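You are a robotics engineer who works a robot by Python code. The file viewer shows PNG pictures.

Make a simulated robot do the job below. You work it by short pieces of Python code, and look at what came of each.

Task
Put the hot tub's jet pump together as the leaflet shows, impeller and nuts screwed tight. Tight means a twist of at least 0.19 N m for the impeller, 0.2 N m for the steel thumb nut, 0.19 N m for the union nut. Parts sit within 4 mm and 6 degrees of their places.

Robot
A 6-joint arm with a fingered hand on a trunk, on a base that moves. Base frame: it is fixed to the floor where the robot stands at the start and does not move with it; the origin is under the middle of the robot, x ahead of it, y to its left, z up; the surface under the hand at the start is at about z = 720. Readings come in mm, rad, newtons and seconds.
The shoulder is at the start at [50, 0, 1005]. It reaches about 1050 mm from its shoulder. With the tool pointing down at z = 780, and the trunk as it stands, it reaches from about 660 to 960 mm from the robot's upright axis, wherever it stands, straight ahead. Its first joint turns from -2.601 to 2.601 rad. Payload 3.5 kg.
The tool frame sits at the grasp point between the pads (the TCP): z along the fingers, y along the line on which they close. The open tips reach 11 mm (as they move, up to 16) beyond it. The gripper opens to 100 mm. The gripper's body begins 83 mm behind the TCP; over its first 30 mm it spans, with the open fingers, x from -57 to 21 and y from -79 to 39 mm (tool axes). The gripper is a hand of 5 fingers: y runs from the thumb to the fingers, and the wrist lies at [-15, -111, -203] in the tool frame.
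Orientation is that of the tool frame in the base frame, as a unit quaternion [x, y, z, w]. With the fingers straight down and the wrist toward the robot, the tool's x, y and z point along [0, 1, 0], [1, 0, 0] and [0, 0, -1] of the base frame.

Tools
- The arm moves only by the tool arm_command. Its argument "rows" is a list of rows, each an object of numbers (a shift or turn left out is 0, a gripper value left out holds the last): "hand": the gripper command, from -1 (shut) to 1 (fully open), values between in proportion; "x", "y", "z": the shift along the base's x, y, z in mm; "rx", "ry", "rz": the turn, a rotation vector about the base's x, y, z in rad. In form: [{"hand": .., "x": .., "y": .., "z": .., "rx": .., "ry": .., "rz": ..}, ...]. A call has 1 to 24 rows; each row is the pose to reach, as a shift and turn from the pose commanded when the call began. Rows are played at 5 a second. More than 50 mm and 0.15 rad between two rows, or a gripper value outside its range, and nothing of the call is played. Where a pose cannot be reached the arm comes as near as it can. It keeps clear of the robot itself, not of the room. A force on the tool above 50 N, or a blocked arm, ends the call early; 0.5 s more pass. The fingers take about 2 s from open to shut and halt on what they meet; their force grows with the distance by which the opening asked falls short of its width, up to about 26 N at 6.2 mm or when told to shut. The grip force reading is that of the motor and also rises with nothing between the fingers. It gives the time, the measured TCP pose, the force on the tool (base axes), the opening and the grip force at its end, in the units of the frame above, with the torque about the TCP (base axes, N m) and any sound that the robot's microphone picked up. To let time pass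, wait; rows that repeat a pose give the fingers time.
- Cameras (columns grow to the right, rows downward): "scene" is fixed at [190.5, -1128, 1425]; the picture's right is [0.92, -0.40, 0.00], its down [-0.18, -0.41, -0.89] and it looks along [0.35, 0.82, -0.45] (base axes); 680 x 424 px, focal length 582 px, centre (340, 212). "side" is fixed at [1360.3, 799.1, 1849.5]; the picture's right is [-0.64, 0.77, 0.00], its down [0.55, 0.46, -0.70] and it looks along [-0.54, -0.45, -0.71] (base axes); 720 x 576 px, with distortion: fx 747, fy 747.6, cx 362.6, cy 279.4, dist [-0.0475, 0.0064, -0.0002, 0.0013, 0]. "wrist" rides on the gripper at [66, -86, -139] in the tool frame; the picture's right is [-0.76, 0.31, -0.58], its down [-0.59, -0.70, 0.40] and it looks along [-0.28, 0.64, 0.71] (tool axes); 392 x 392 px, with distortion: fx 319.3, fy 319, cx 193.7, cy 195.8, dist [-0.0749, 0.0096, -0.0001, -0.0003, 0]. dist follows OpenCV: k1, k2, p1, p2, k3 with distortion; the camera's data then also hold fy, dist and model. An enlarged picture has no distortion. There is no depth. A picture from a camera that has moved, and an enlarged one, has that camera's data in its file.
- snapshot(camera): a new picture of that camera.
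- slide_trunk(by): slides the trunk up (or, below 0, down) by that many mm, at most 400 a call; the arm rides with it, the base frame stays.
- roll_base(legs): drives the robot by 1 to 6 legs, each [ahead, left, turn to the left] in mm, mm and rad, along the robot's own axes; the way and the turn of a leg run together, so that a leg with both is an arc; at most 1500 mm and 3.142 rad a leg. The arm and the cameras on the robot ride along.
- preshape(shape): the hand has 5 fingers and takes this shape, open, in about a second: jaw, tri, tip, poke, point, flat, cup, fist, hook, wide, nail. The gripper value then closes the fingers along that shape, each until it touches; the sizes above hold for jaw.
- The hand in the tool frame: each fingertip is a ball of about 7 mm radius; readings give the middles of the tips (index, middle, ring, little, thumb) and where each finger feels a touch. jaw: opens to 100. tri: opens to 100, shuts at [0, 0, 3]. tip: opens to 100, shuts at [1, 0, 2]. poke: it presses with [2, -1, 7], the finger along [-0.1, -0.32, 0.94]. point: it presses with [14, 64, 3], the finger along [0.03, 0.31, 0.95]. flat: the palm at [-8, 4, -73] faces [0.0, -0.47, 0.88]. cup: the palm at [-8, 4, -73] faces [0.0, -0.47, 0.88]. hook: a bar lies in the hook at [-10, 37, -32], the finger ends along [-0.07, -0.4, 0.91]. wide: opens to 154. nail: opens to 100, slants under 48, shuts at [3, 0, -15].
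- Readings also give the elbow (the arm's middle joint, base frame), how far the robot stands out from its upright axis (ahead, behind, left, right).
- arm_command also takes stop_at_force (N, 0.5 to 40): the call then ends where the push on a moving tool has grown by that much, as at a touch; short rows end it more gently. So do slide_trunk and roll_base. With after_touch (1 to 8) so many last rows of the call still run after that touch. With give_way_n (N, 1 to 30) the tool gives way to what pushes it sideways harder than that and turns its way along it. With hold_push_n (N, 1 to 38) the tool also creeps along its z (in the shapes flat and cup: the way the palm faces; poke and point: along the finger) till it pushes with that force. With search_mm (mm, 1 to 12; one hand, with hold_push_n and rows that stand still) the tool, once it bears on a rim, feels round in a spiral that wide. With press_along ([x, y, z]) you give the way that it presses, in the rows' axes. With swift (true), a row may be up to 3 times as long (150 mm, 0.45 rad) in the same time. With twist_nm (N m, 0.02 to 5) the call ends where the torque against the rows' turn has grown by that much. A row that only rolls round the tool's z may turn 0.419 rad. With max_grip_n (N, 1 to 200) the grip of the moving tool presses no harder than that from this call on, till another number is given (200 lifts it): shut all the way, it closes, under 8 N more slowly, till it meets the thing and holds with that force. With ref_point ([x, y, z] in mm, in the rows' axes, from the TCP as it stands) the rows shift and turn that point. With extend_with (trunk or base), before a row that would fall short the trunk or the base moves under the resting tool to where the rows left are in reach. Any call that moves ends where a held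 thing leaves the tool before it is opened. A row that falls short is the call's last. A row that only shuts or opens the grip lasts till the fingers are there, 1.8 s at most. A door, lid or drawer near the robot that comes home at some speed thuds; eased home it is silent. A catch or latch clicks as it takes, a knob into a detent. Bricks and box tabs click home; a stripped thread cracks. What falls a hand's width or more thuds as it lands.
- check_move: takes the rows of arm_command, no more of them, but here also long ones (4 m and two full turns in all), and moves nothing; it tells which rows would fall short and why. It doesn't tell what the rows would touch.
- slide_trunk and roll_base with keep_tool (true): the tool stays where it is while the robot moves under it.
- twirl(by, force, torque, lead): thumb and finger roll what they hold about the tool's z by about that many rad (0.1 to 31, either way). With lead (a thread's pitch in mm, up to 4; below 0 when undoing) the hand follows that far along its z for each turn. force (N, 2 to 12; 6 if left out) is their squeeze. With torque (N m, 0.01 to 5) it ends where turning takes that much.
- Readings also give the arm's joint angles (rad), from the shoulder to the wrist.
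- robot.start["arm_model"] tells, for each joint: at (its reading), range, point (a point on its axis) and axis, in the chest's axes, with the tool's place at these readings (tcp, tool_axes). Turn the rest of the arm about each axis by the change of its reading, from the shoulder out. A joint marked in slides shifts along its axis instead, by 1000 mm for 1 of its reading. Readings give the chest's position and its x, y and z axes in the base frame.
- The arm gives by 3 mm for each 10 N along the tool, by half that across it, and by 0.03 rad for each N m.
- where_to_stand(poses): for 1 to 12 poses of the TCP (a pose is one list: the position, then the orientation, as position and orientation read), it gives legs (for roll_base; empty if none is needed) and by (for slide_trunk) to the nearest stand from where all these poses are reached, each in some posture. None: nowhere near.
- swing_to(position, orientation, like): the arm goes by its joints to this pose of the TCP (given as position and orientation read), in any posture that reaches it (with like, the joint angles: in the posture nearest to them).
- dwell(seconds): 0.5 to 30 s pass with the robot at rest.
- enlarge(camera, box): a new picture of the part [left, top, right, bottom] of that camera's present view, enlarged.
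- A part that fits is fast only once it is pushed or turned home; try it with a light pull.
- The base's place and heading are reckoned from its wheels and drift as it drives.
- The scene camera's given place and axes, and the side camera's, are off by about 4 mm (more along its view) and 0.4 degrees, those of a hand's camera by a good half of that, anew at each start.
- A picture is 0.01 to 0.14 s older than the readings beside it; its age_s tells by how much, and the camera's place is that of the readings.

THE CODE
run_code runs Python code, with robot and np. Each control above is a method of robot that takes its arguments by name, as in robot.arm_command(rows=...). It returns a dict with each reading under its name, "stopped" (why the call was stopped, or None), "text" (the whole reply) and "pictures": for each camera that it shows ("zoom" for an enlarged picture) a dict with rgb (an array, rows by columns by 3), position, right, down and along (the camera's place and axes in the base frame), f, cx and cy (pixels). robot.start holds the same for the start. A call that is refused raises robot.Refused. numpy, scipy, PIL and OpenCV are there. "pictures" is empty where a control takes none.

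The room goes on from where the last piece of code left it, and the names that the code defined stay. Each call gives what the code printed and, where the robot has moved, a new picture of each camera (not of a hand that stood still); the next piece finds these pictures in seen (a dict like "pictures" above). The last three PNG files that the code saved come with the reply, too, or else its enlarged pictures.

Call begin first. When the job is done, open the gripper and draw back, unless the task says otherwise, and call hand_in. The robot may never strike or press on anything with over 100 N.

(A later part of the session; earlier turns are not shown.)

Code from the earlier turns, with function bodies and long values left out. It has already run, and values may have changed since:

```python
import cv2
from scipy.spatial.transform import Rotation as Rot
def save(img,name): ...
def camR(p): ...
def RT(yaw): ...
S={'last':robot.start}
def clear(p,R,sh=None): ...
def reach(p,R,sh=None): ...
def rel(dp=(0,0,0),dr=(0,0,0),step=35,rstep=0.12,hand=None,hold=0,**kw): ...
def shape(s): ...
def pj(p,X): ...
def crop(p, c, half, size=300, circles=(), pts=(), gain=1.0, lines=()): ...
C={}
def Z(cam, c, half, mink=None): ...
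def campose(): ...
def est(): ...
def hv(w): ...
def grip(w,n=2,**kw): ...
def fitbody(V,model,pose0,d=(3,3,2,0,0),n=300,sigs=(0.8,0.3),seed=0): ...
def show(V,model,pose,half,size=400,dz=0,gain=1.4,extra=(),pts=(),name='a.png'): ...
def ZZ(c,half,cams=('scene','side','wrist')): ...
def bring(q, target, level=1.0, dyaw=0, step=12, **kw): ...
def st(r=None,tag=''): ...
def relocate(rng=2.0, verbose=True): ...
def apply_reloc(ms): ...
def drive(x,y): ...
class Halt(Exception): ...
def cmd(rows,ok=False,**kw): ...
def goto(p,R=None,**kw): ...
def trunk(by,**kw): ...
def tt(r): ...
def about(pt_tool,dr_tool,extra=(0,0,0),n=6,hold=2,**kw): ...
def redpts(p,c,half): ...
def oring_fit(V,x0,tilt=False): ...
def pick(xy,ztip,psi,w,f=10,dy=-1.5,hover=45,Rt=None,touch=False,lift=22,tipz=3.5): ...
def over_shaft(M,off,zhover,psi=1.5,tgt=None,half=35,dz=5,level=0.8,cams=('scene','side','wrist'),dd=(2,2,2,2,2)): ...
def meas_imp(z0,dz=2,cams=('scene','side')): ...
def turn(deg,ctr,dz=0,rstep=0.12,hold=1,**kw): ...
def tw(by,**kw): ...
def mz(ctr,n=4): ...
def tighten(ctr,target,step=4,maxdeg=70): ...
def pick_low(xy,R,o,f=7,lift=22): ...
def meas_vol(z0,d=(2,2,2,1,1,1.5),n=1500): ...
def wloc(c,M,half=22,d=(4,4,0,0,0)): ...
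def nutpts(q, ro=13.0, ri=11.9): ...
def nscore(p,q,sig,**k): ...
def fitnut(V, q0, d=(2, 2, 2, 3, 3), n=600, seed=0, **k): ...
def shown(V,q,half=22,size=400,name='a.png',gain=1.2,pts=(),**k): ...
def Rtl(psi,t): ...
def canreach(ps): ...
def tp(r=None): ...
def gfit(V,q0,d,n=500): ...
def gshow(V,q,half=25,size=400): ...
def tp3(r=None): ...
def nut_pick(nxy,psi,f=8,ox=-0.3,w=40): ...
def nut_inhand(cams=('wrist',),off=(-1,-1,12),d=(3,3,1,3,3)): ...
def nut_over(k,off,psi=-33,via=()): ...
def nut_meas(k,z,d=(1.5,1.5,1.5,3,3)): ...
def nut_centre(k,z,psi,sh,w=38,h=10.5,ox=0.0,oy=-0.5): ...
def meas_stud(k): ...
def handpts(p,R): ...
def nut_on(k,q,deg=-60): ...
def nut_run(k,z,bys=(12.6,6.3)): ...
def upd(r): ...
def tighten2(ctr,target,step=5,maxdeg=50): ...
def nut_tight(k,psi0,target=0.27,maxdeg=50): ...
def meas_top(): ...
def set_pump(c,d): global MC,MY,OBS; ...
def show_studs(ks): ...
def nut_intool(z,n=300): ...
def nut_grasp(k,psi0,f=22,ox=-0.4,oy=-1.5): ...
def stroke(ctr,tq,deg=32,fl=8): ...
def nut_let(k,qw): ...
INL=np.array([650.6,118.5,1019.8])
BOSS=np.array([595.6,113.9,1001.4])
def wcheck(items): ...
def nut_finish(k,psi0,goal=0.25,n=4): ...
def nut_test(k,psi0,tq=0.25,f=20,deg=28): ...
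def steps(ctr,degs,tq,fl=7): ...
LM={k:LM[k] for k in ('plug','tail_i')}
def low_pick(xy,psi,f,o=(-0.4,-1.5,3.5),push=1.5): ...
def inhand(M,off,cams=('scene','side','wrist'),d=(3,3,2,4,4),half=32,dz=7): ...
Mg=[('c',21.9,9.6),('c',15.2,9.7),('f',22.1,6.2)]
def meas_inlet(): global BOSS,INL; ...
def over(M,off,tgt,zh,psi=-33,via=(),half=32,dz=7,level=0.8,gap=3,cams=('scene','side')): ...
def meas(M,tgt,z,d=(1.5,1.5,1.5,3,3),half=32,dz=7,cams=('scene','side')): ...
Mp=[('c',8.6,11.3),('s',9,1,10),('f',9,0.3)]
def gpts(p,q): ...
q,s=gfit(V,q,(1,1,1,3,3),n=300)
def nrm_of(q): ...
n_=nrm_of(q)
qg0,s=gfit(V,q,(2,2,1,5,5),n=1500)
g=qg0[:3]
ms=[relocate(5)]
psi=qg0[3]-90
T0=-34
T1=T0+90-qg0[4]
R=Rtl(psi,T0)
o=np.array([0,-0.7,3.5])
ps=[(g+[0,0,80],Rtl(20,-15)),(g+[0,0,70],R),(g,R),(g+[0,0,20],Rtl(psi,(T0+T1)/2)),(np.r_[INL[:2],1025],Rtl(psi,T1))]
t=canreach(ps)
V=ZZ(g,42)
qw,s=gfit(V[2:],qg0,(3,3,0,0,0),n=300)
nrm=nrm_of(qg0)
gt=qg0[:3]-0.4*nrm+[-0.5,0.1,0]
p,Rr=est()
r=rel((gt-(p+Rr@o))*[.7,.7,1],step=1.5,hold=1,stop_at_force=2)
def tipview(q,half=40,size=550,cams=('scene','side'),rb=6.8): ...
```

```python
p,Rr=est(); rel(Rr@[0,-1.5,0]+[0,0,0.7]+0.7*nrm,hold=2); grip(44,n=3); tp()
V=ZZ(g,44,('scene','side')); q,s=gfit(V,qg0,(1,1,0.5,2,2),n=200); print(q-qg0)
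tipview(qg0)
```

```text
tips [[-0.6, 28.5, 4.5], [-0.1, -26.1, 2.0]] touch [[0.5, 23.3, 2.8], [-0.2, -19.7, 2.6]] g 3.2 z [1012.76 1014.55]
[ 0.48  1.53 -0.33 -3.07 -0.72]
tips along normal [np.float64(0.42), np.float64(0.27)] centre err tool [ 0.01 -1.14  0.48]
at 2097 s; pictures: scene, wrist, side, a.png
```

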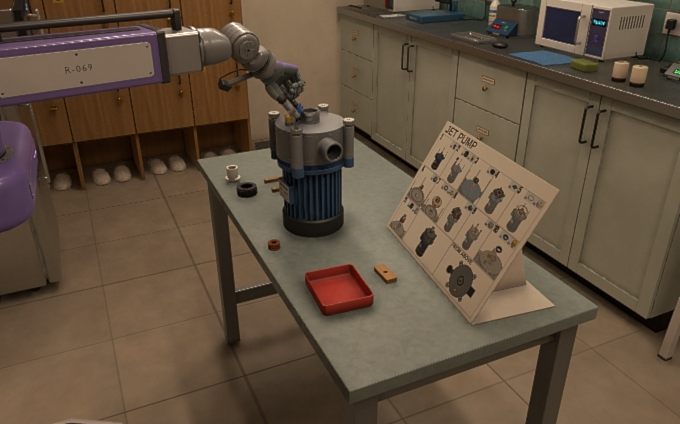

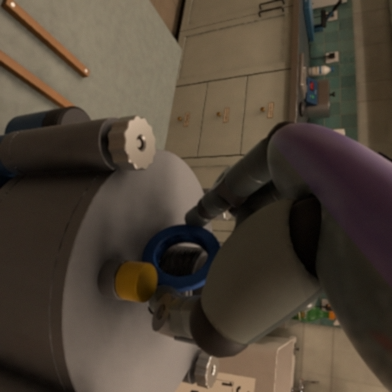

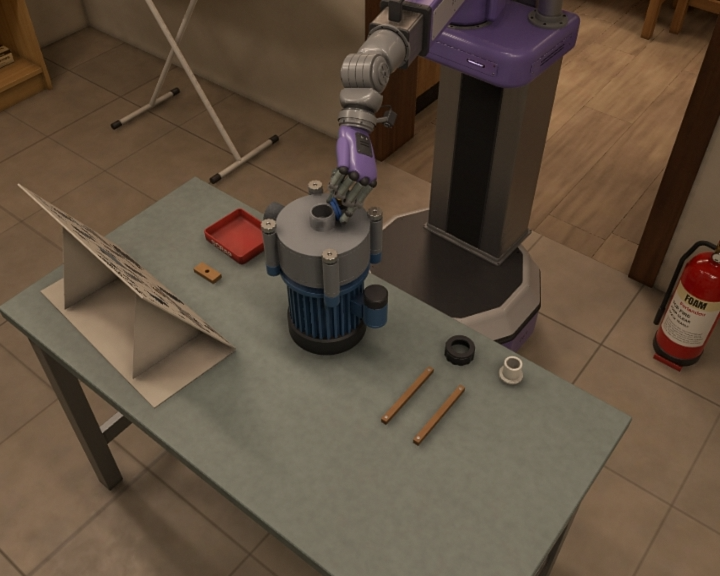

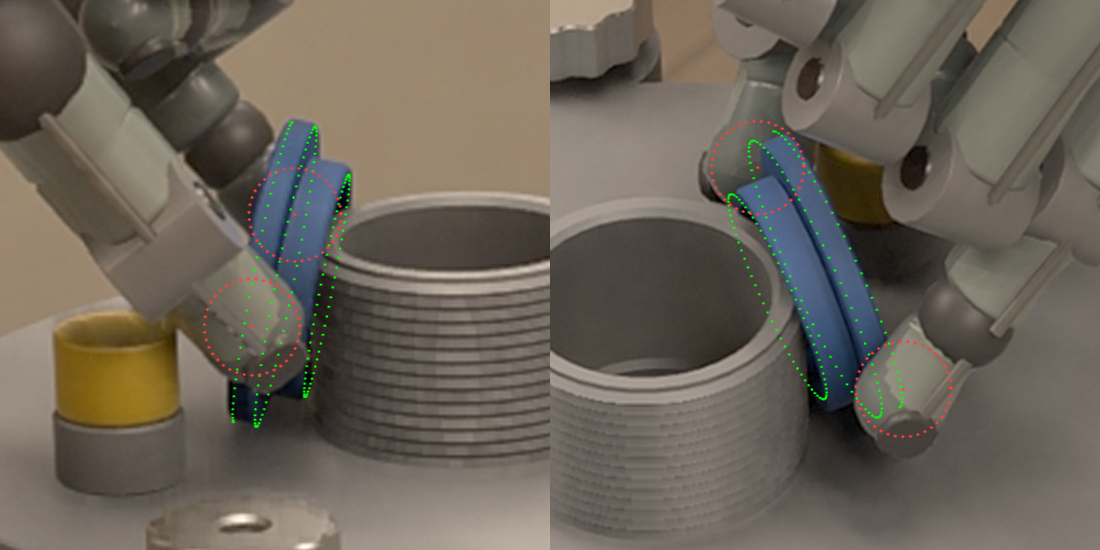

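```python
nh=np.r_[nrm[:2]/np.linalg.norm(nrm[:2]),0]
r=rel(np.array([0,0,8.])+2*nh,step=2.5); tp()
r=about(np.array([0,1.0,3.5]),[0,np.radians(90-10.9),0],extra=np.array([0,0,13.])-8*nh,n=13,hold=1); tp(); st()
p,Rr=est(); c=p+Rr@[0,1,3.5]-[0,0,7.9]
V=ZZ(c+[0,0,7],34,('scene','wrist')); q,s=fitbody(V,Mg,c,(2,2,2,7,7),n=1000); print(q,s); show(V,Mg,q,34,dz=7,size=450)
```

```text
tips [[-0.6, 28.5, 4.5], [1.4, -26.5, 3.4]] touch [[0.7, 23.1, 2.8], [-0.5, -19.7, 2.5]] g 3.4 z [1021.66 1021.55]
   tips [[-0.6, 28.5, 4.5], [-0.4, -25.9, 2.8]] touch [[0.6, 23.2, 3.2], [-0.1, -19.6, 2.9]] g 2.9 z [1032.54 1034.52]
 p [ 630.8  126.8 1037.3] yaw 63.9 tilt [-36.8  17.5] F [0.1, 0.5, 1.5] M [0.01, -0.03, 0.0] w 47.5 g 2.9 
[ 629.8   128.92 1026.69    1.15    4.07] 0.8604182520451006
at 2103 s; pictures: scene, wrist, side, a.png
```

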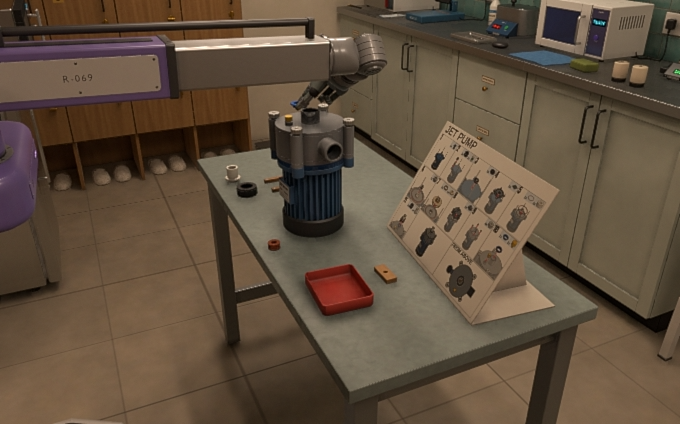

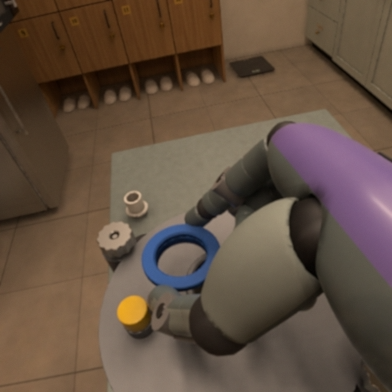

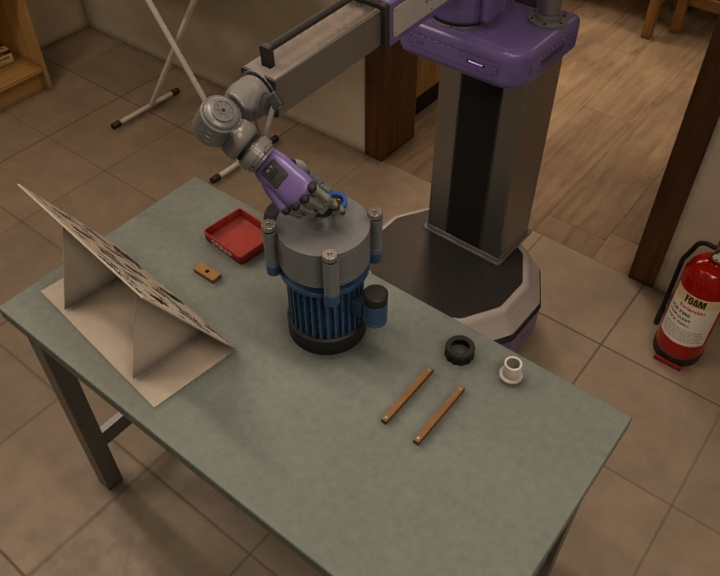

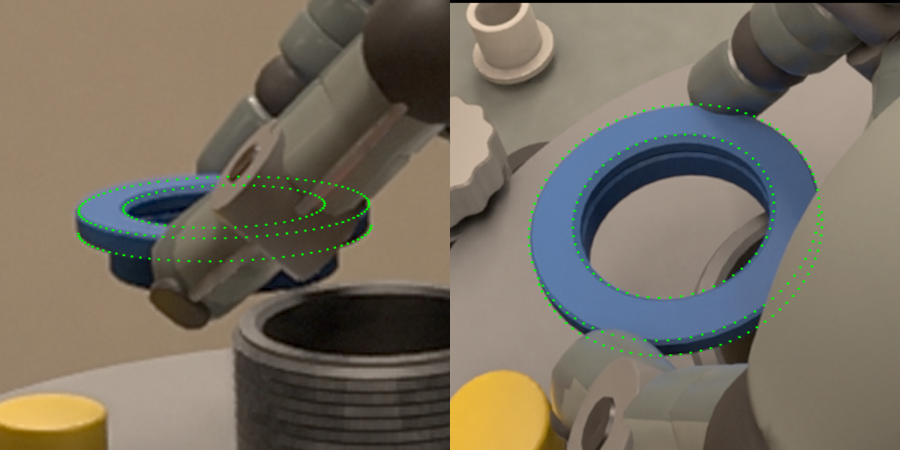

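```python
def woff():
    v=Z('wrist',BOSS+[0,0,8],20); qp,s=fitbody([v],Mp,[595.4,113.75,1001.65],(3,3,0,0,0)); return qp[:2]-[595.4,113.75],s
e,s=woff(); print('wrist offset on plug',e,s)
bring(q,[*INL[:2],1023.5],level=0.7,step=6,hold=1); tp()
e,s=woff(); print('wrist offset on plug',e,s)
V=ZZ([*INL[:2],1028],36); V[2]['position']=np.array(V[2]['position'])-np.r_[e,0]
q,s=fitbody([V[0],V[2]],Mg,[*INL[:2],1023.5],(2,2,2,4,4),n=800); print(q,s,'err',q[:2]-INL[:2]); show(V,Mg,q,34,dz=4,size=450,extra=[(*INL[:2],1018.3,22.3)])
```

```text
wrist offset on plug [ 0.68 -0.1 ] 1.2295123479873724
   tips [[-0.6, 28.5, 4.5], [-0.4, -25.9, 2.8]] touch [[0.6, 22.9, 3.4], [-0.4, -19.8, 3.2]] g 3.2 z [1032.39 1031.43]
wrist offset on plug [-0.99 -0.16] 1.1724894321298573
[ 650.41  118.3  1024.26    0.37    0.62] 0.8793932781596769 err [-0.05  0.05]
at 2104 s; pictures: scene, wrist, side, a.png
```

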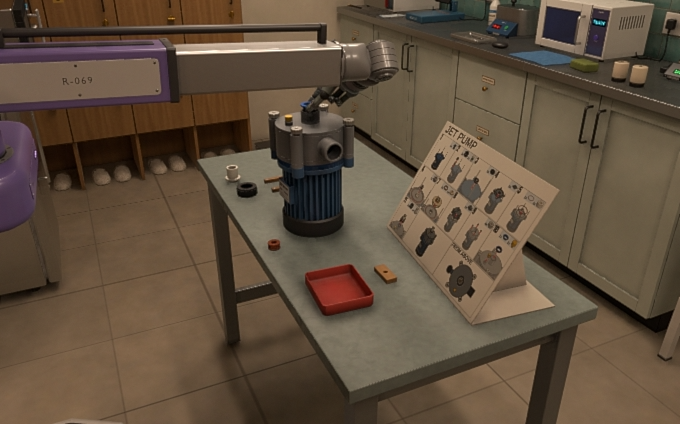

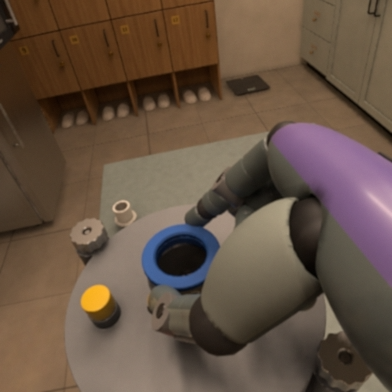

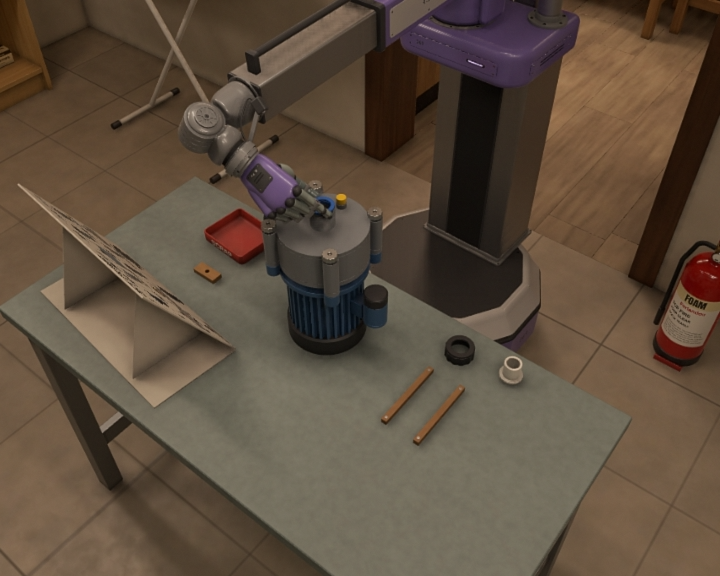

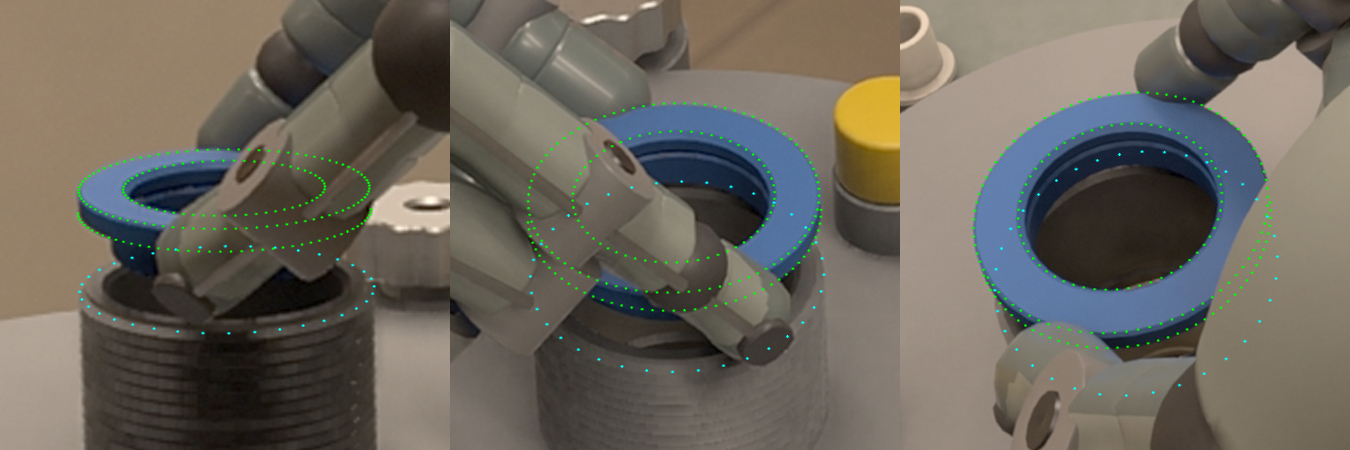

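```python
r=rel([0,0,-9],step=0.8,stop_at_force=1.5,hold=1,ok=True); st(); tp()
r=cmd([dict(hand=hv(w)) for w in (48,52,56,58,58)],ok=True); rel([0,0,45],step=6)
goto([650,110,1100],Rtl(30,15)); goto([620,60,1100],-20)
qg,Vg=meas(Mg,INL[:2],1013.7); a,b=meas_inlet()
```

```text
p [ 651.8  116.1 1024.8] yaw 63.6 tilt [-36.   19.7] F [0.4, 0.0, -0.2] M [-0.02, -0.01, -0.01] w 43.0 g 0.0 stopped in row 13: the held thing left the tool; the commanded pose is now the measured one
   tips [[-0.6, 28.5, 4.5], [-0.1, -29.8, 3.1]] touch None g 0.0 z [1022.55 1021.48]
part [ 649.71  117.66 1013.58    0.31    0.04] 1.08 err [-0.76 -0.59]
 p [ 620.1   60.2 1101.2] yaw -20.1 tilt [-0.3 -0. ] F [0.3, 0.3, 0.1] M [-0.03, -0.03, 0.02] w 60.3 g 0.0 
inlet [ 650.12  116.36 1019.76] 0.75 boss [ 595.47  113.59 1001.37] 0.67
at 2116 s; pictures: scene, wrist, side, a.png
```

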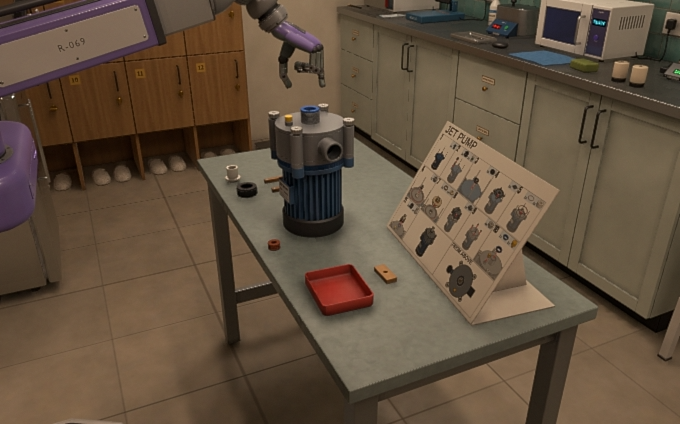

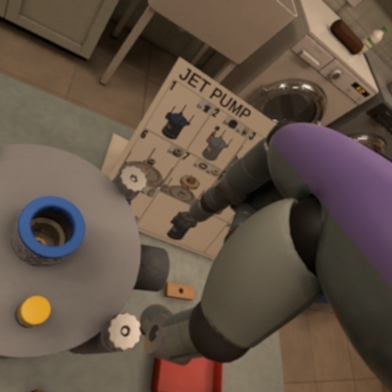

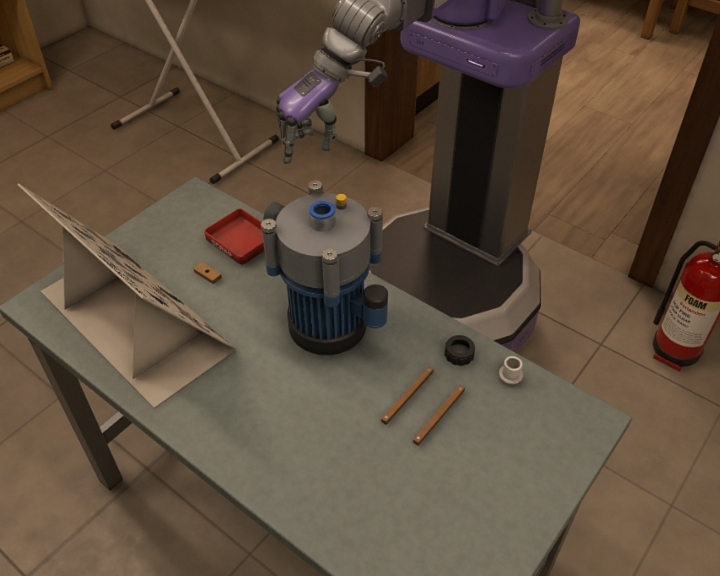

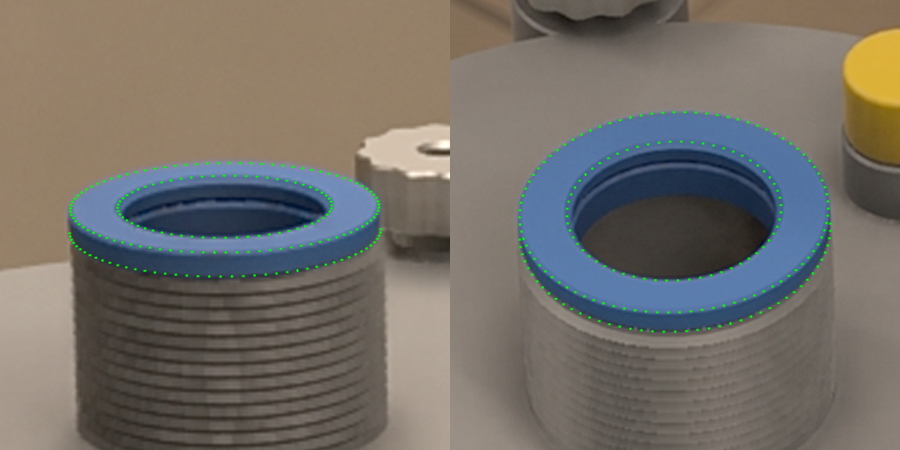

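```python
shape('tri'); goto([620,-60,1110],-25); drive(-65,330)
goto([600,230,1105],-45); ms=[relocate(12)]; apply_reloc(ms); goto([600,120,1105],-35); ms=[relocate(3)]; apply_reloc(ms)
ct=np.r_[C['tail_i'][:2],741]; cu=np.r_[C['unut_i'][:2],732]
Vt=ZZ(ct,36,('scene','side')); Vu=ZZ(cu,40,('scene','side'))
save(np.vstack([np.hstack([crop(v,ct,36,480,gain=1.2) for v in Vt]),np.hstack([crop(v,cu,40,480,gain=2.0) for v in Vu])]),'a.png')
```

```text
p [ 635.7  327.7 1110.8] yaw -25.4 tilt [-0.  -0.2] F [0.3, 0.4, -0.2] M [-0.01, 0.04, -0.01] w 99.6 g 0.1 
[-65.6, 335.7, -0.029]
landmarks 2 res [0. 0.] true-est [ 1.15 10.99  0.83] dyaw 0.46
TW [10.63  3.06  0.  ] 2.0799813029422785
landmarks 3 res [0.1 0.2 0.2] true-est [ 0.04 -1.09  0.57] dyaw -0.01
TW [10.65  2.05  0.  ] 2.071796937768165
at 2126 s; pictures: scene, wrist, side, a.png
```

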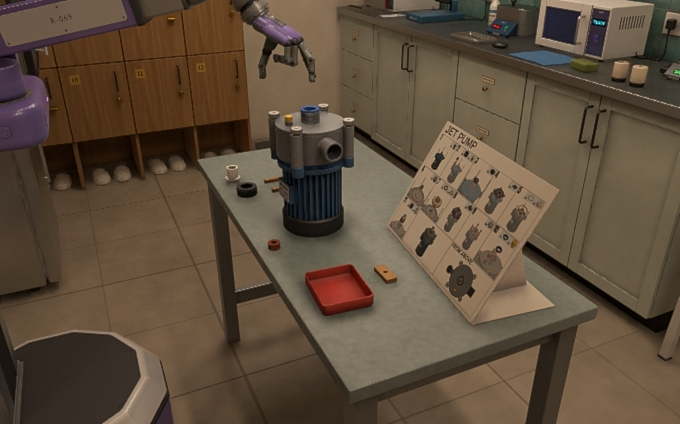

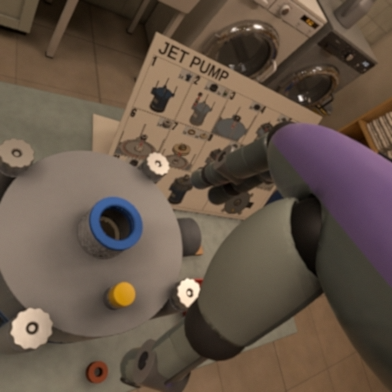

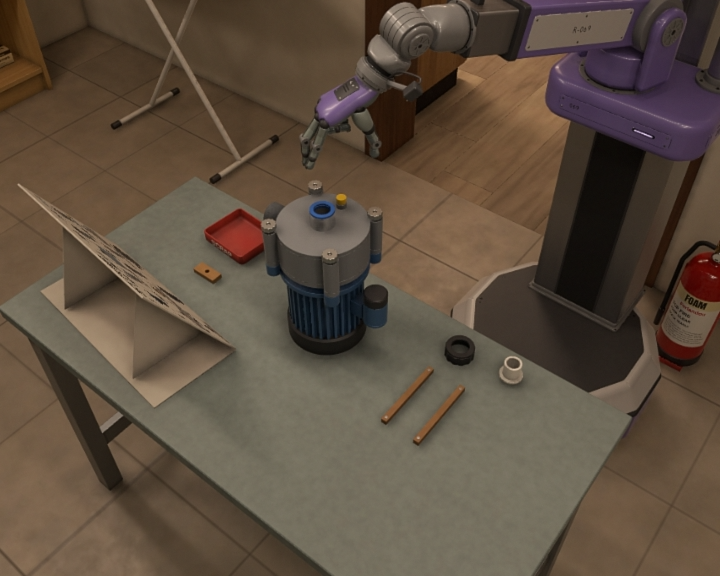

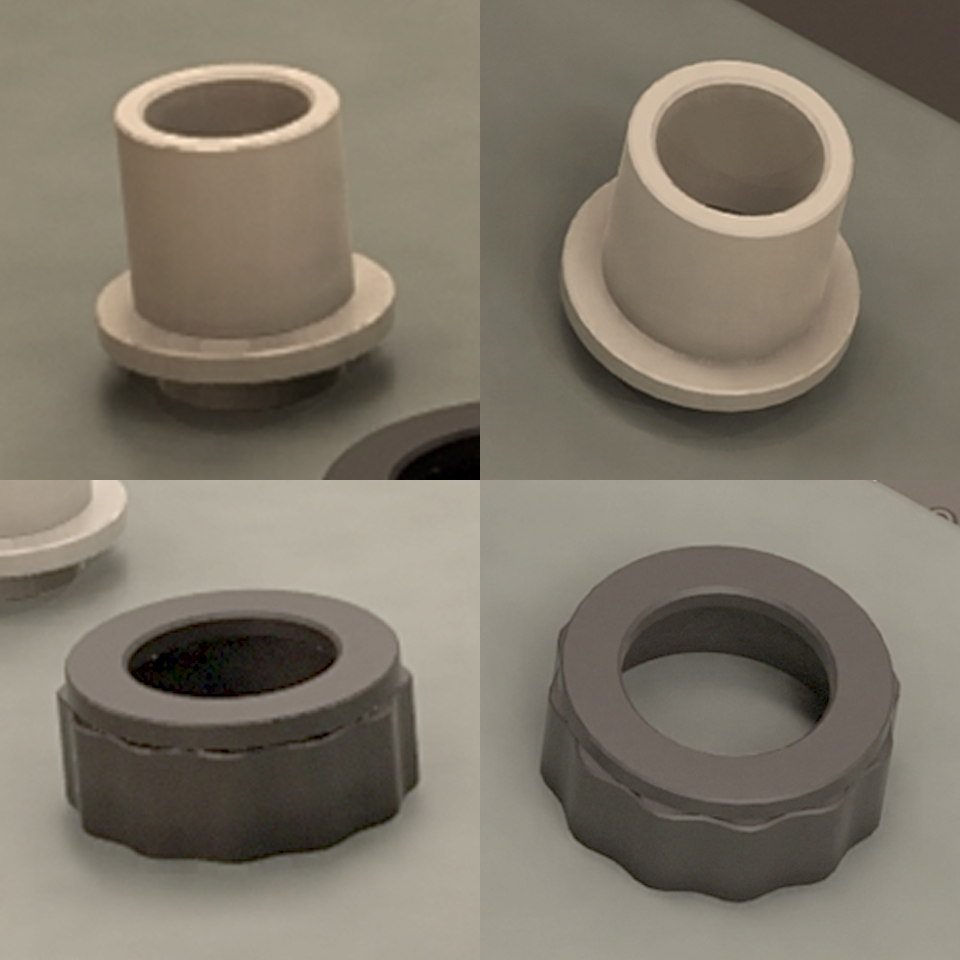

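```python
grip(46,max_grip_n=200); txy=C['tail_i'][:2].copy()
Mt=[('c',16.4,42.7),('c',12.6,42.5),('s',16.6,14,40),('f',22,11),('f',22,6.6)]
goto([590,400,1080],-35); goto([565,460,880],-35); goto([*txy,805],-35,hold=1); st()
V=ZZ([*txy,745],36); q,s=fitbody(V[:2],Mt,[*txy,719.8],(1,1,1,0,0),n=100); qw,s2=fitbody(V[2:],Mt[:2],q[:3],(4,4,0,0,0),n=600); print(q,round(s,2),qw[:2]-q[:2],round(s2,2))
save(np.hstack([show(V[:2],Mt,q,34,dz=22,name=None),show(V[2:],Mt,qw,34,dz=22,name=None)]),'a.png')
```

```text
p [528.9 467.1 805.1] yaw -35.2 tilt [-0.2 -0.4] F [0.2, 0.2, -0.3] M [0.02, 0.01, 0.0] w 44.7 g 0.0 
[528.78 467.71 720.21   0.     0.  ] 1.05 [1.62 1.1 ] 1.1
at 2136 s; pictures: scene, wrist, side, a.png
```

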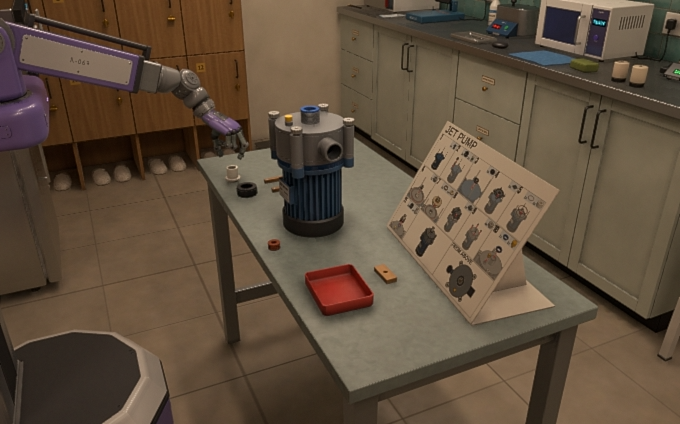

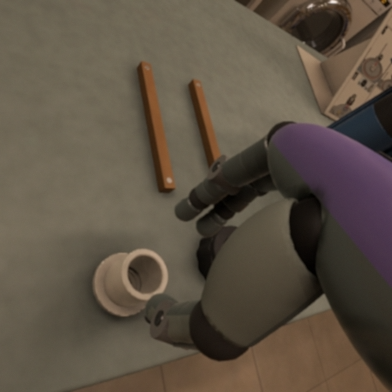

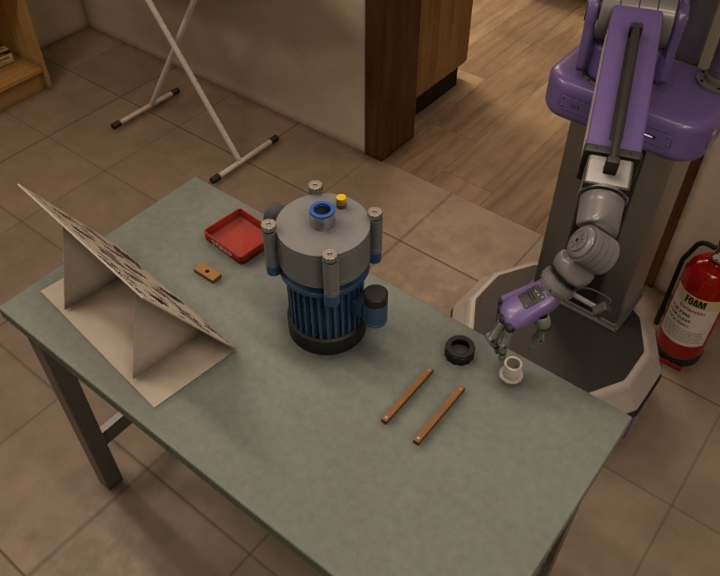

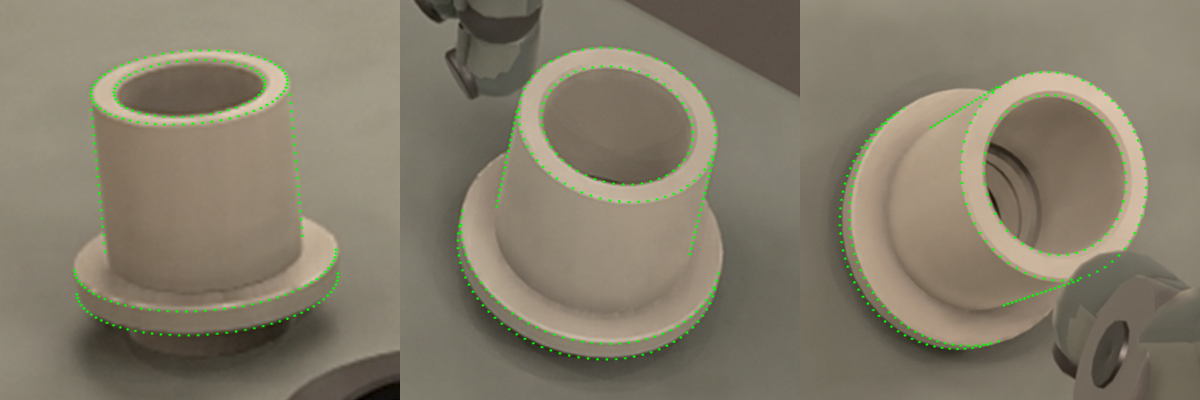

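```python
def side_pick(xy,z,psi,f,M,q0,oy=-1.5,lift=12):
    R=RT(psi); o=np.array([-0.4,oy,3.5]); p,Rr=est()
    rel(np.r_[xy,z+22]-(p+Rr@o),Rot.from_matrix(R@Rr.T).as_rotvec(),step=8,hold=1)
    p,Rr=est(); r=rel((np.r_[xy,z]-(p+Rr@o))*[.7,.7,1],step=2.5,hold=1,stop_at_force=2.5); print(r['stopped'])
    for i in range(3):
        v=Z('wrist',[*xy,z+8],36); q2,s=fitbody([v],M,q0,(2.5,2.5,0,0,0)); p,Rr=campose(); t=Rr.T@(q2[:3]-p); e=t[:2]-o[:2]; print('in tool',t,round(s,2))
        if np.linalg.norm(e)<1.0: break
        rel(Rr@np.r_[e*0.8,0],hold=1)
    r=cmd([dict(hand=-1)]*9,max_grip_n=f); tp3(); st()
    r=rel([0,0,lift],step=3,hold=1); tp3(); return t
Mt=[('c',16.4,43.0),('c',12.6,42.9),('s',16.5,14,40),('f',21.8,11.3),('f',21.8,7.3)]
t=side_pick(qw[:2],747,-35,6,Mt[:2],[*qw[:2],719.8])
rel([12,0,8],step=15); rel([-12,0,-8],step=15,hold=3); tp3()
off=inhand(Mt,t,('scene','side'),half=36,dz=22)
```

```text
None
in tool [-1.43 -0.79 30.3 ] 0.87
in tool [-1.44 -0.75 30.41] 0.88
in tool [-0.23 -2.55 31.02] 0.91
   tips [[8.0, 18.5, 3.9], [-8.5, 19.1, 4.1], [-0.2, -21.5, 1.9]] touch [[6.0, 14.4, 4.8], [-7.2, 13.6, 3.1], [-0.3, -16.7, 2.8]] g 6.2 z [745.99 745.77 747.99]
 p [530.4 465.5 750.1] yaw -34.7 tilt [-0.1  0.1] F [0.0, 0.04, 0.05] M [-0.02, 0.02, -0.02] w 27.0 g 6.2 
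   tips [[8.0, 18.5, 3.9], [-8.5, 19.1, 4.1], [-0.2, -21.5, 1.9]] touch [[5.9, 14.8, 4.3], [-7.1, 14.2, 3.3], [-0.3, -17.0, 2.5]] g 6.5 z [757.75 757.53 759.74]
   tips [[8.0, 18.5, 3.9], [-8.5, 19.1, 4.1], [-1.3, -22.6, 2.5]] touch [[6.0, 14.0, 4.0], [-7.5, 13.7, 4.0], [-1.7, -17.1, 2.9]] g 6.0 z [756.82 756.6  758.48]
[529.41 466.38 732.6    1.68   0.25] 0.88 in tool [-0.57 -0.83 28.24]
at 2147 s; pictures: scene, wrist, side, a.png
```

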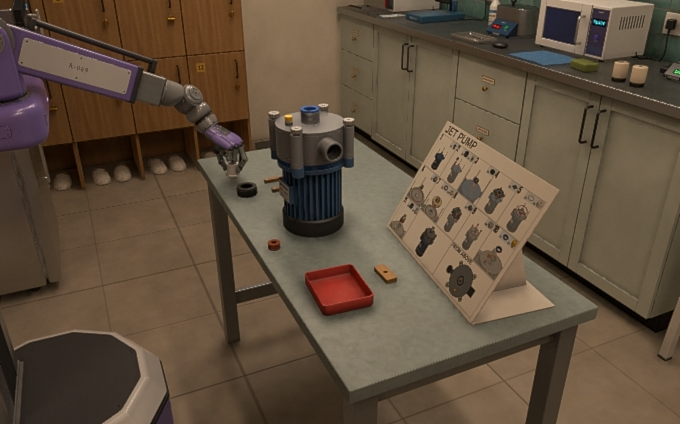

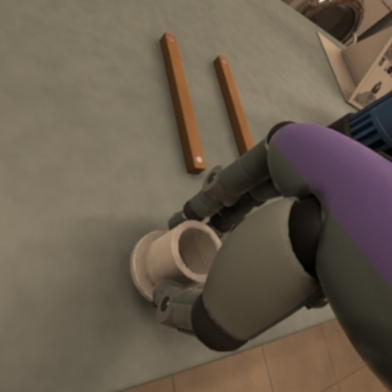

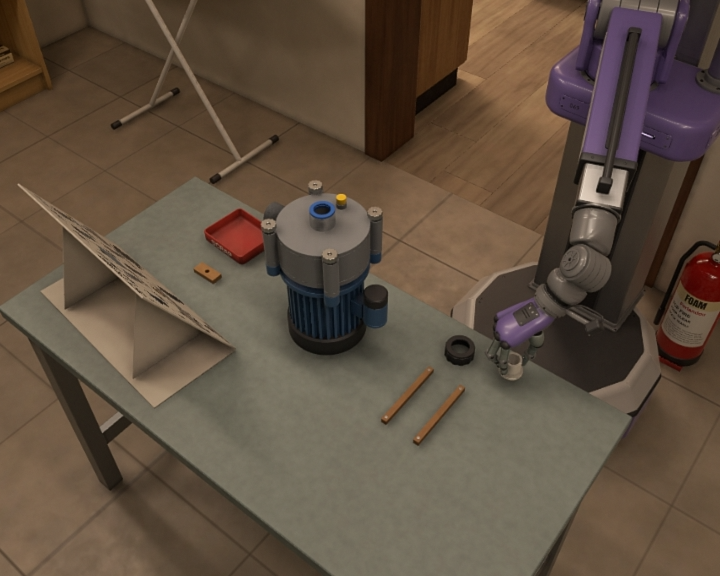

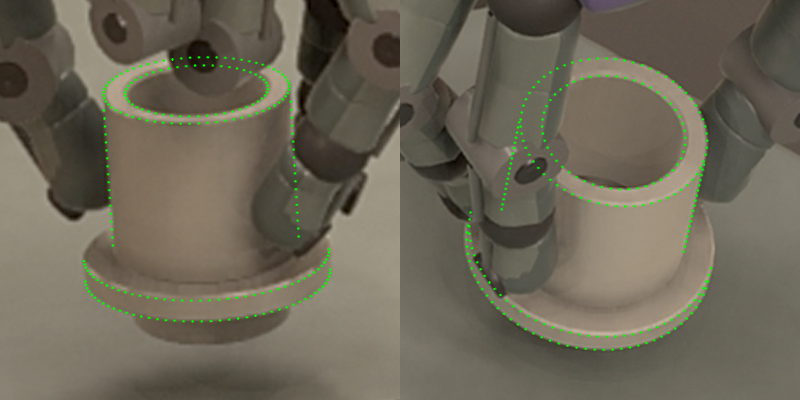

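```python
Mt2=Mt+[('f',13.2,0.3)]
via=[([560,460,830],-35),([580,440,1000],-35),([590,400,1100],-35),([640,200,1100],-33)]
tg=np.array([650.0,117.9])
q,V=over(Mt2,np.array([-0.8,-1.2,29.5]),tg,1027,via=via,half=36,dz=20,level=0.9)
```

```text
tips [[8.0, 18.5, 3.9], [-8.5, 19.1, 4.1], [-1.3, -22.6, 2.5]] touch [[6.8, 13.6, 4.0], [-8.0, 14.1, 4.2], [-0.9, -17.5, 2.8]] g 5.8 z [826.69 826.51 828.07]
   tips [[8.0, 18.5, 3.9], [-8.5, 19.1, 4.1], [-1.6, -21.8, 2.2]] touch [[6.1, 14.1, 4.5], [-7.1, 14.2, 4.5], [-0.3, -17.2, 2.5]] g 5.3 z [994.1  993.91 995.81]
   tips [[8.0, 18.5, 3.9], [-8.5, 19.1, 4.1], [-1.6, -21.8, 2.2]] touch [[6.1, 13.6, 4.4], [-6.9, 13.4, 3.6], [-1.6, -16.6, 2.7]] g 6.3 z [1098.95 1098.75 1100.64]
   tips [[8.0, 18.5, 3.9], [-8.0, 19.9, 3.8], [-0.7, -23.5, 2.8]] touch [[6.6, 14.1, 4.2], [-6.4, 14.3, 3.3], [0.0, -16.9, 3.9]] g 6.0 z [1097.93 1098.02 1099.  ]
   tips [[8.0, 18.5, 3.9], [-8.0, 19.9, 3.8], [-0.8, -22.3, 3.2]] touch [[5.9, 13.8, 3.3], [-5.8, 14.4, 3.6], [-0.7, -17.5, 3.2]] g 6.3 z [1053.76 1053.85 1054.23]
hover [ 651.69  119.29 1028.14   -0.33    1.07] 1.01 in tool [ 0.42 -0.63 29.41]
part [ 649.72  117.41 1026.72    0.25   -0.05] 1.02 err [-0.28 -0.49]
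 p [ 649.4  115.5 1056.9] yaw -33.0 tilt [-0.2  1. ] F [1.3, -0.3, 0.2] M [0.04, 0.0, -0.03] w 24.5 g 5.7
at 2159 s; pictures: scene, wrist, side, a.png
```

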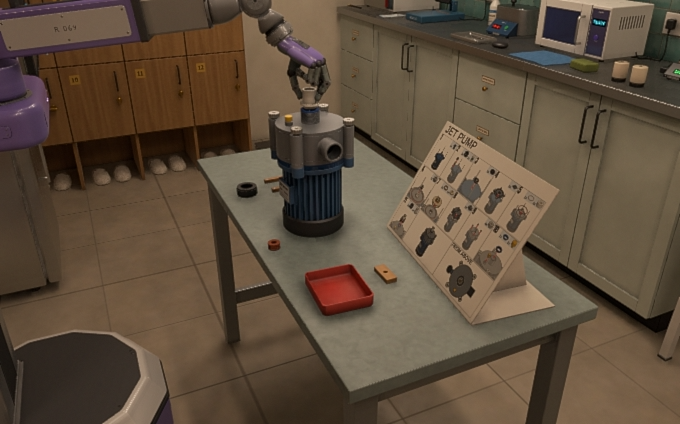

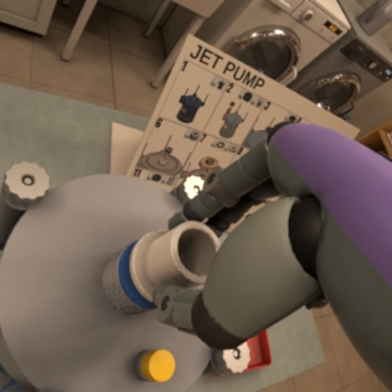

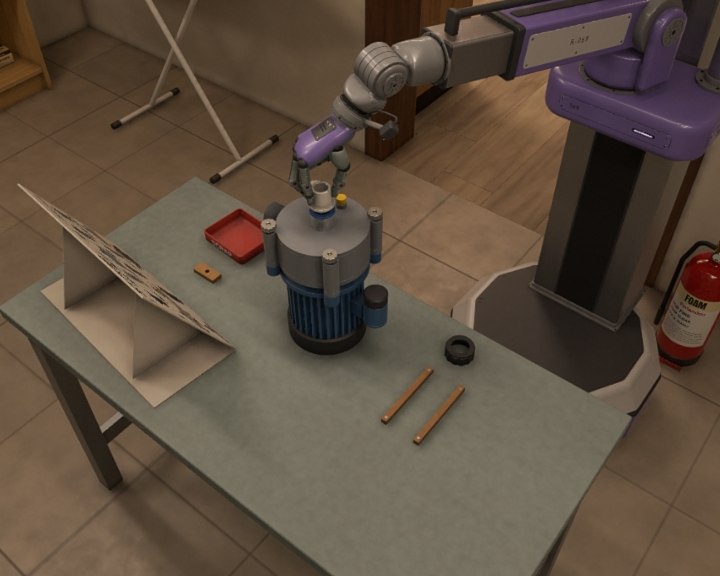

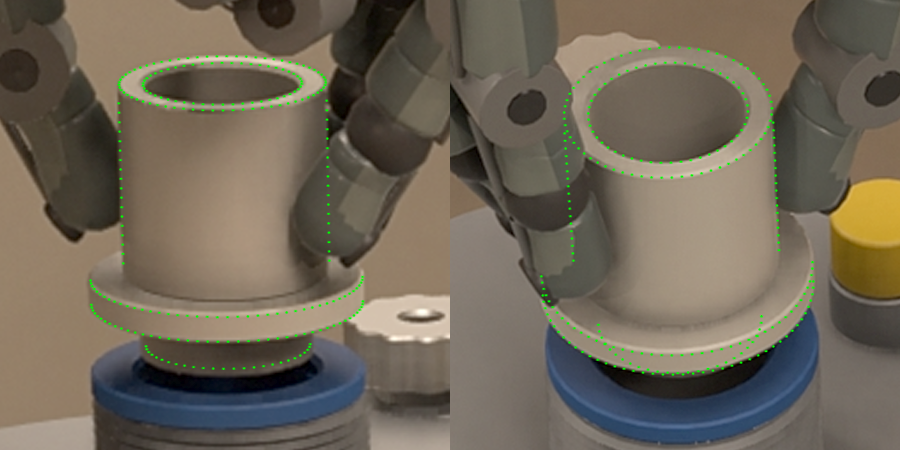

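```python
r=rel([0.1,0.3,-7],step=0.7,stop_at_force=2,hold=1); print(r['stopped'])
q,V=meas(Mt,INL[:2],1020,(1.5,1.5,2,2,2),half=36,dz=18)
assert q[2]<1021.5
d=INL[:2]-q[:2]; r=rel([d[0],d[1],-1],hold=1)
q,V=meas(Mt,INL[:2],1019,(1.5,1.5,2,2,2),half=36,dz=18)
d=(INL[:2]-q[:2])*0.6; r=rel([d[0],d[1],-5],step=0.6,stop_at_force=2,hold=1); tp3()
q,V=meas(Mt,INL[:2],1016.5,(1.5,1.5,2,2,2),half=36,dz=14)
```

```text
None
part [ 650.07  118.27 1019.68   -0.66   -1.99] 1.12 err [-0.4   0.01]
 p [ 650.1  115.3 1050.1] yaw -33.0 tilt [-0.2  0.8] F [-0.1, -0.7, 0.1] M [-0.02, 0.01, -0.03] w 21.8 g 6.0 
part [ 650.55  118.6  1018.62   -0.7    -2.9 ] 1.1 err [0.09 0.34]
 p [ 650.8  115.8 1048.1] yaw -33.0 tilt [-0.2  0.8] F [-0.2, 0.2, -0.2] M [0.0, -0.02, 0.0] w 20.0 g 5.6 
   tips [[9.0, 14.8, 4.5], [-8.7, 14.4, 4.1], [-0.4, -19.6, 3.3]] touch [[9.1, 13.0, 4.0], [-8.8, 14.2, 3.4], [0.4, -17.0, 3.0]] g 5.9 z [1041.82 1042.03 1043.26]
part [ 650.21  117.9  1016.5     0.01   -0.83] 1.04 err [-0.25 -0.35]
 p [ 650.5  115.9 1046.9] yaw -33.0 tilt [-0.1  0.9] F [-0.5, -0.2, 0.6] M [0.01, -0.03, 0.0] w 19.6 g 5.9 stopped in row 8: the force on the tool changed by as much as was asked; the commanded pose now lies on the row's line, as far along as the tool got
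at 2165 s; pictures: scene, wrist, side, a.png
```

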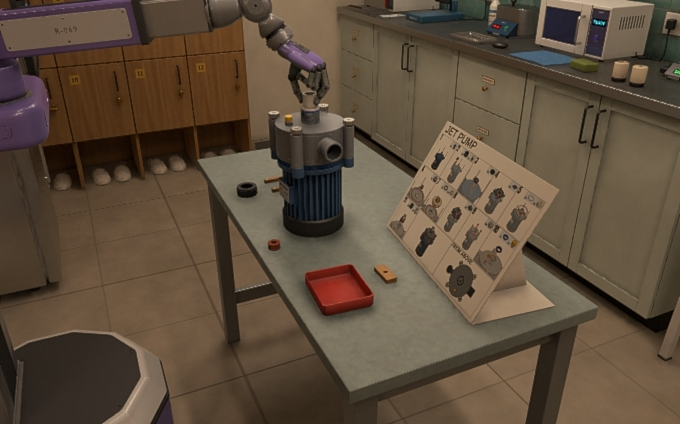

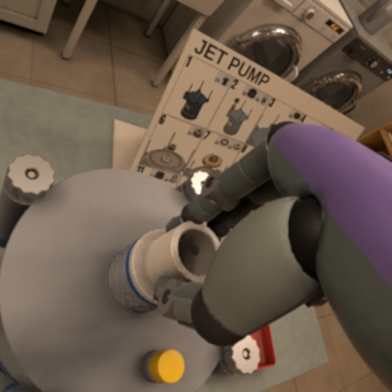

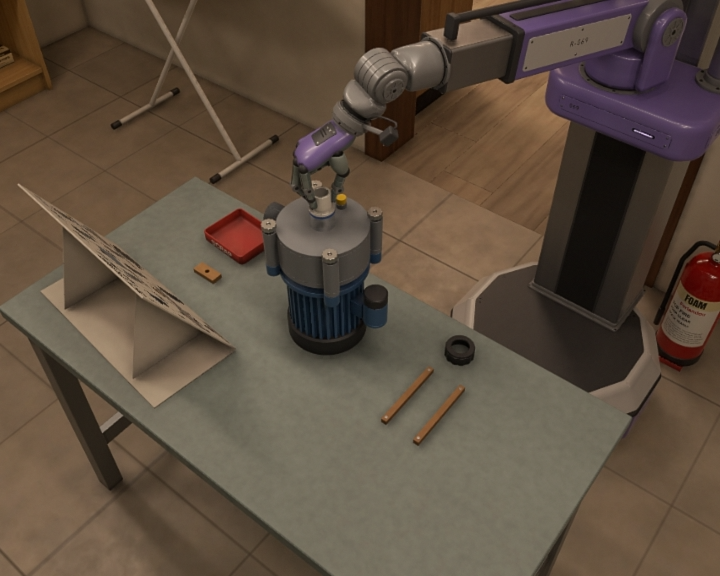

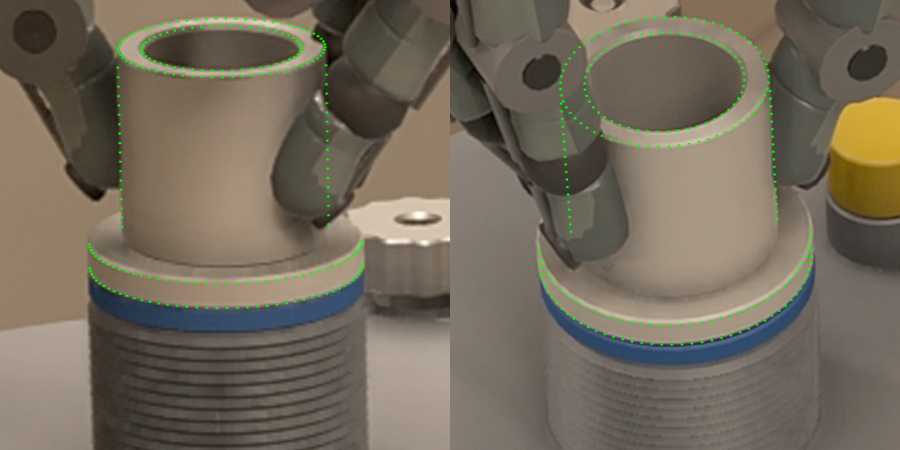

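```python
cmd([dict(hand=hv(w)) for w in (25,28,31,34,37,40,44,48,48)],ok=True); st(); rel([0,0,55],step=6)
goto([620,230,1110],-40)
qT,V=meas(Mt,INL[:2],1016.5,(1.5,1.5,1,2,2),half=36,dz=14); imT=show(V,Mt,qT,36,dz=14,name=None)
grip(72,max_grip_n=200); uxy=C['unut_i'][:2].copy()
goto([590,370,1080],-45); goto([575,365,880],-45); goto([*uxy,795],-45,hold=1); st()
Mu_=[('c',27.6,24),('c',18,24)]
V=ZZ([*uxy,738],42)
for ro,ri in ((27.6,18),(28,18.4),(27.3,17.7),(27.8,17.6)):
    M_=[('c',ro,24),('c',ri,24)]; q,s=fitbody(V[:2],M_,[*uxy,719.8],(1,1,1,0,0),n=100); print(ro,ri,q,round(s,2))
q,s=fitbody(V[:2],Mu_,[*uxy,719.8],(1,1,1,0,0),n=100); qw,s2=fitbody(V[2:],Mu_,q[:3],(4,4,0,0,0),n=600); print(q,round(s,2),qw[:2]-q[:2],round(s2,2))
save(np.hstack([show(V[:2],Mu_,q,38,dz=15,gain=2,name=None),show(V[2:],Mu_,qw,38,dz=15,gain=2,name=None)]),'a.png'); save(imT,'b.png')
```

```text
p [ 650.5  115.9 1046.6] yaw -33.0 tilt [-0.2  0.8] F [-0.06, 0.08, 0.21] M [-0.01, 0.01, -0.03] w 46.6 g 0.0 
part [ 650.27  117.46 1016.16    0.08    0.11] 1.32 err [-0.2 -0.8]
 p [ 620.6  228.3 1109.7] yaw -39.8 tilt [0.1 0.2] F [0.1, -0.9, 0.8] M [0.0, -0.01, -0.01] w 46.9 g 0.0 
 p [544.5 362.2 795.1] yaw -45.2 tilt [-0.1 -0.4] F [-0.4, 0.4, -0.3] M [-0.07, 0.0, -0.02] w 72.5 g 0.1 
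27.6 18 [543.28 361.62 719.83   0.     0.  ] 1.1
28 18.4 [543.23 361.53 719.92   0.     0.  ] 0.99
27.3 17.7 [543.12 361.79 719.78   0.     0.  ] 1.12
27.8 17.6 [543.18 361.74 719.73   0.     0.  ] 1.14
[543.28 361.62 719.83   0.     0.  ] 1.1 [ 0.17 -1.  ] 0.78
at 2180 s; pictures: scene, wrist, side, a.png, b.png
```

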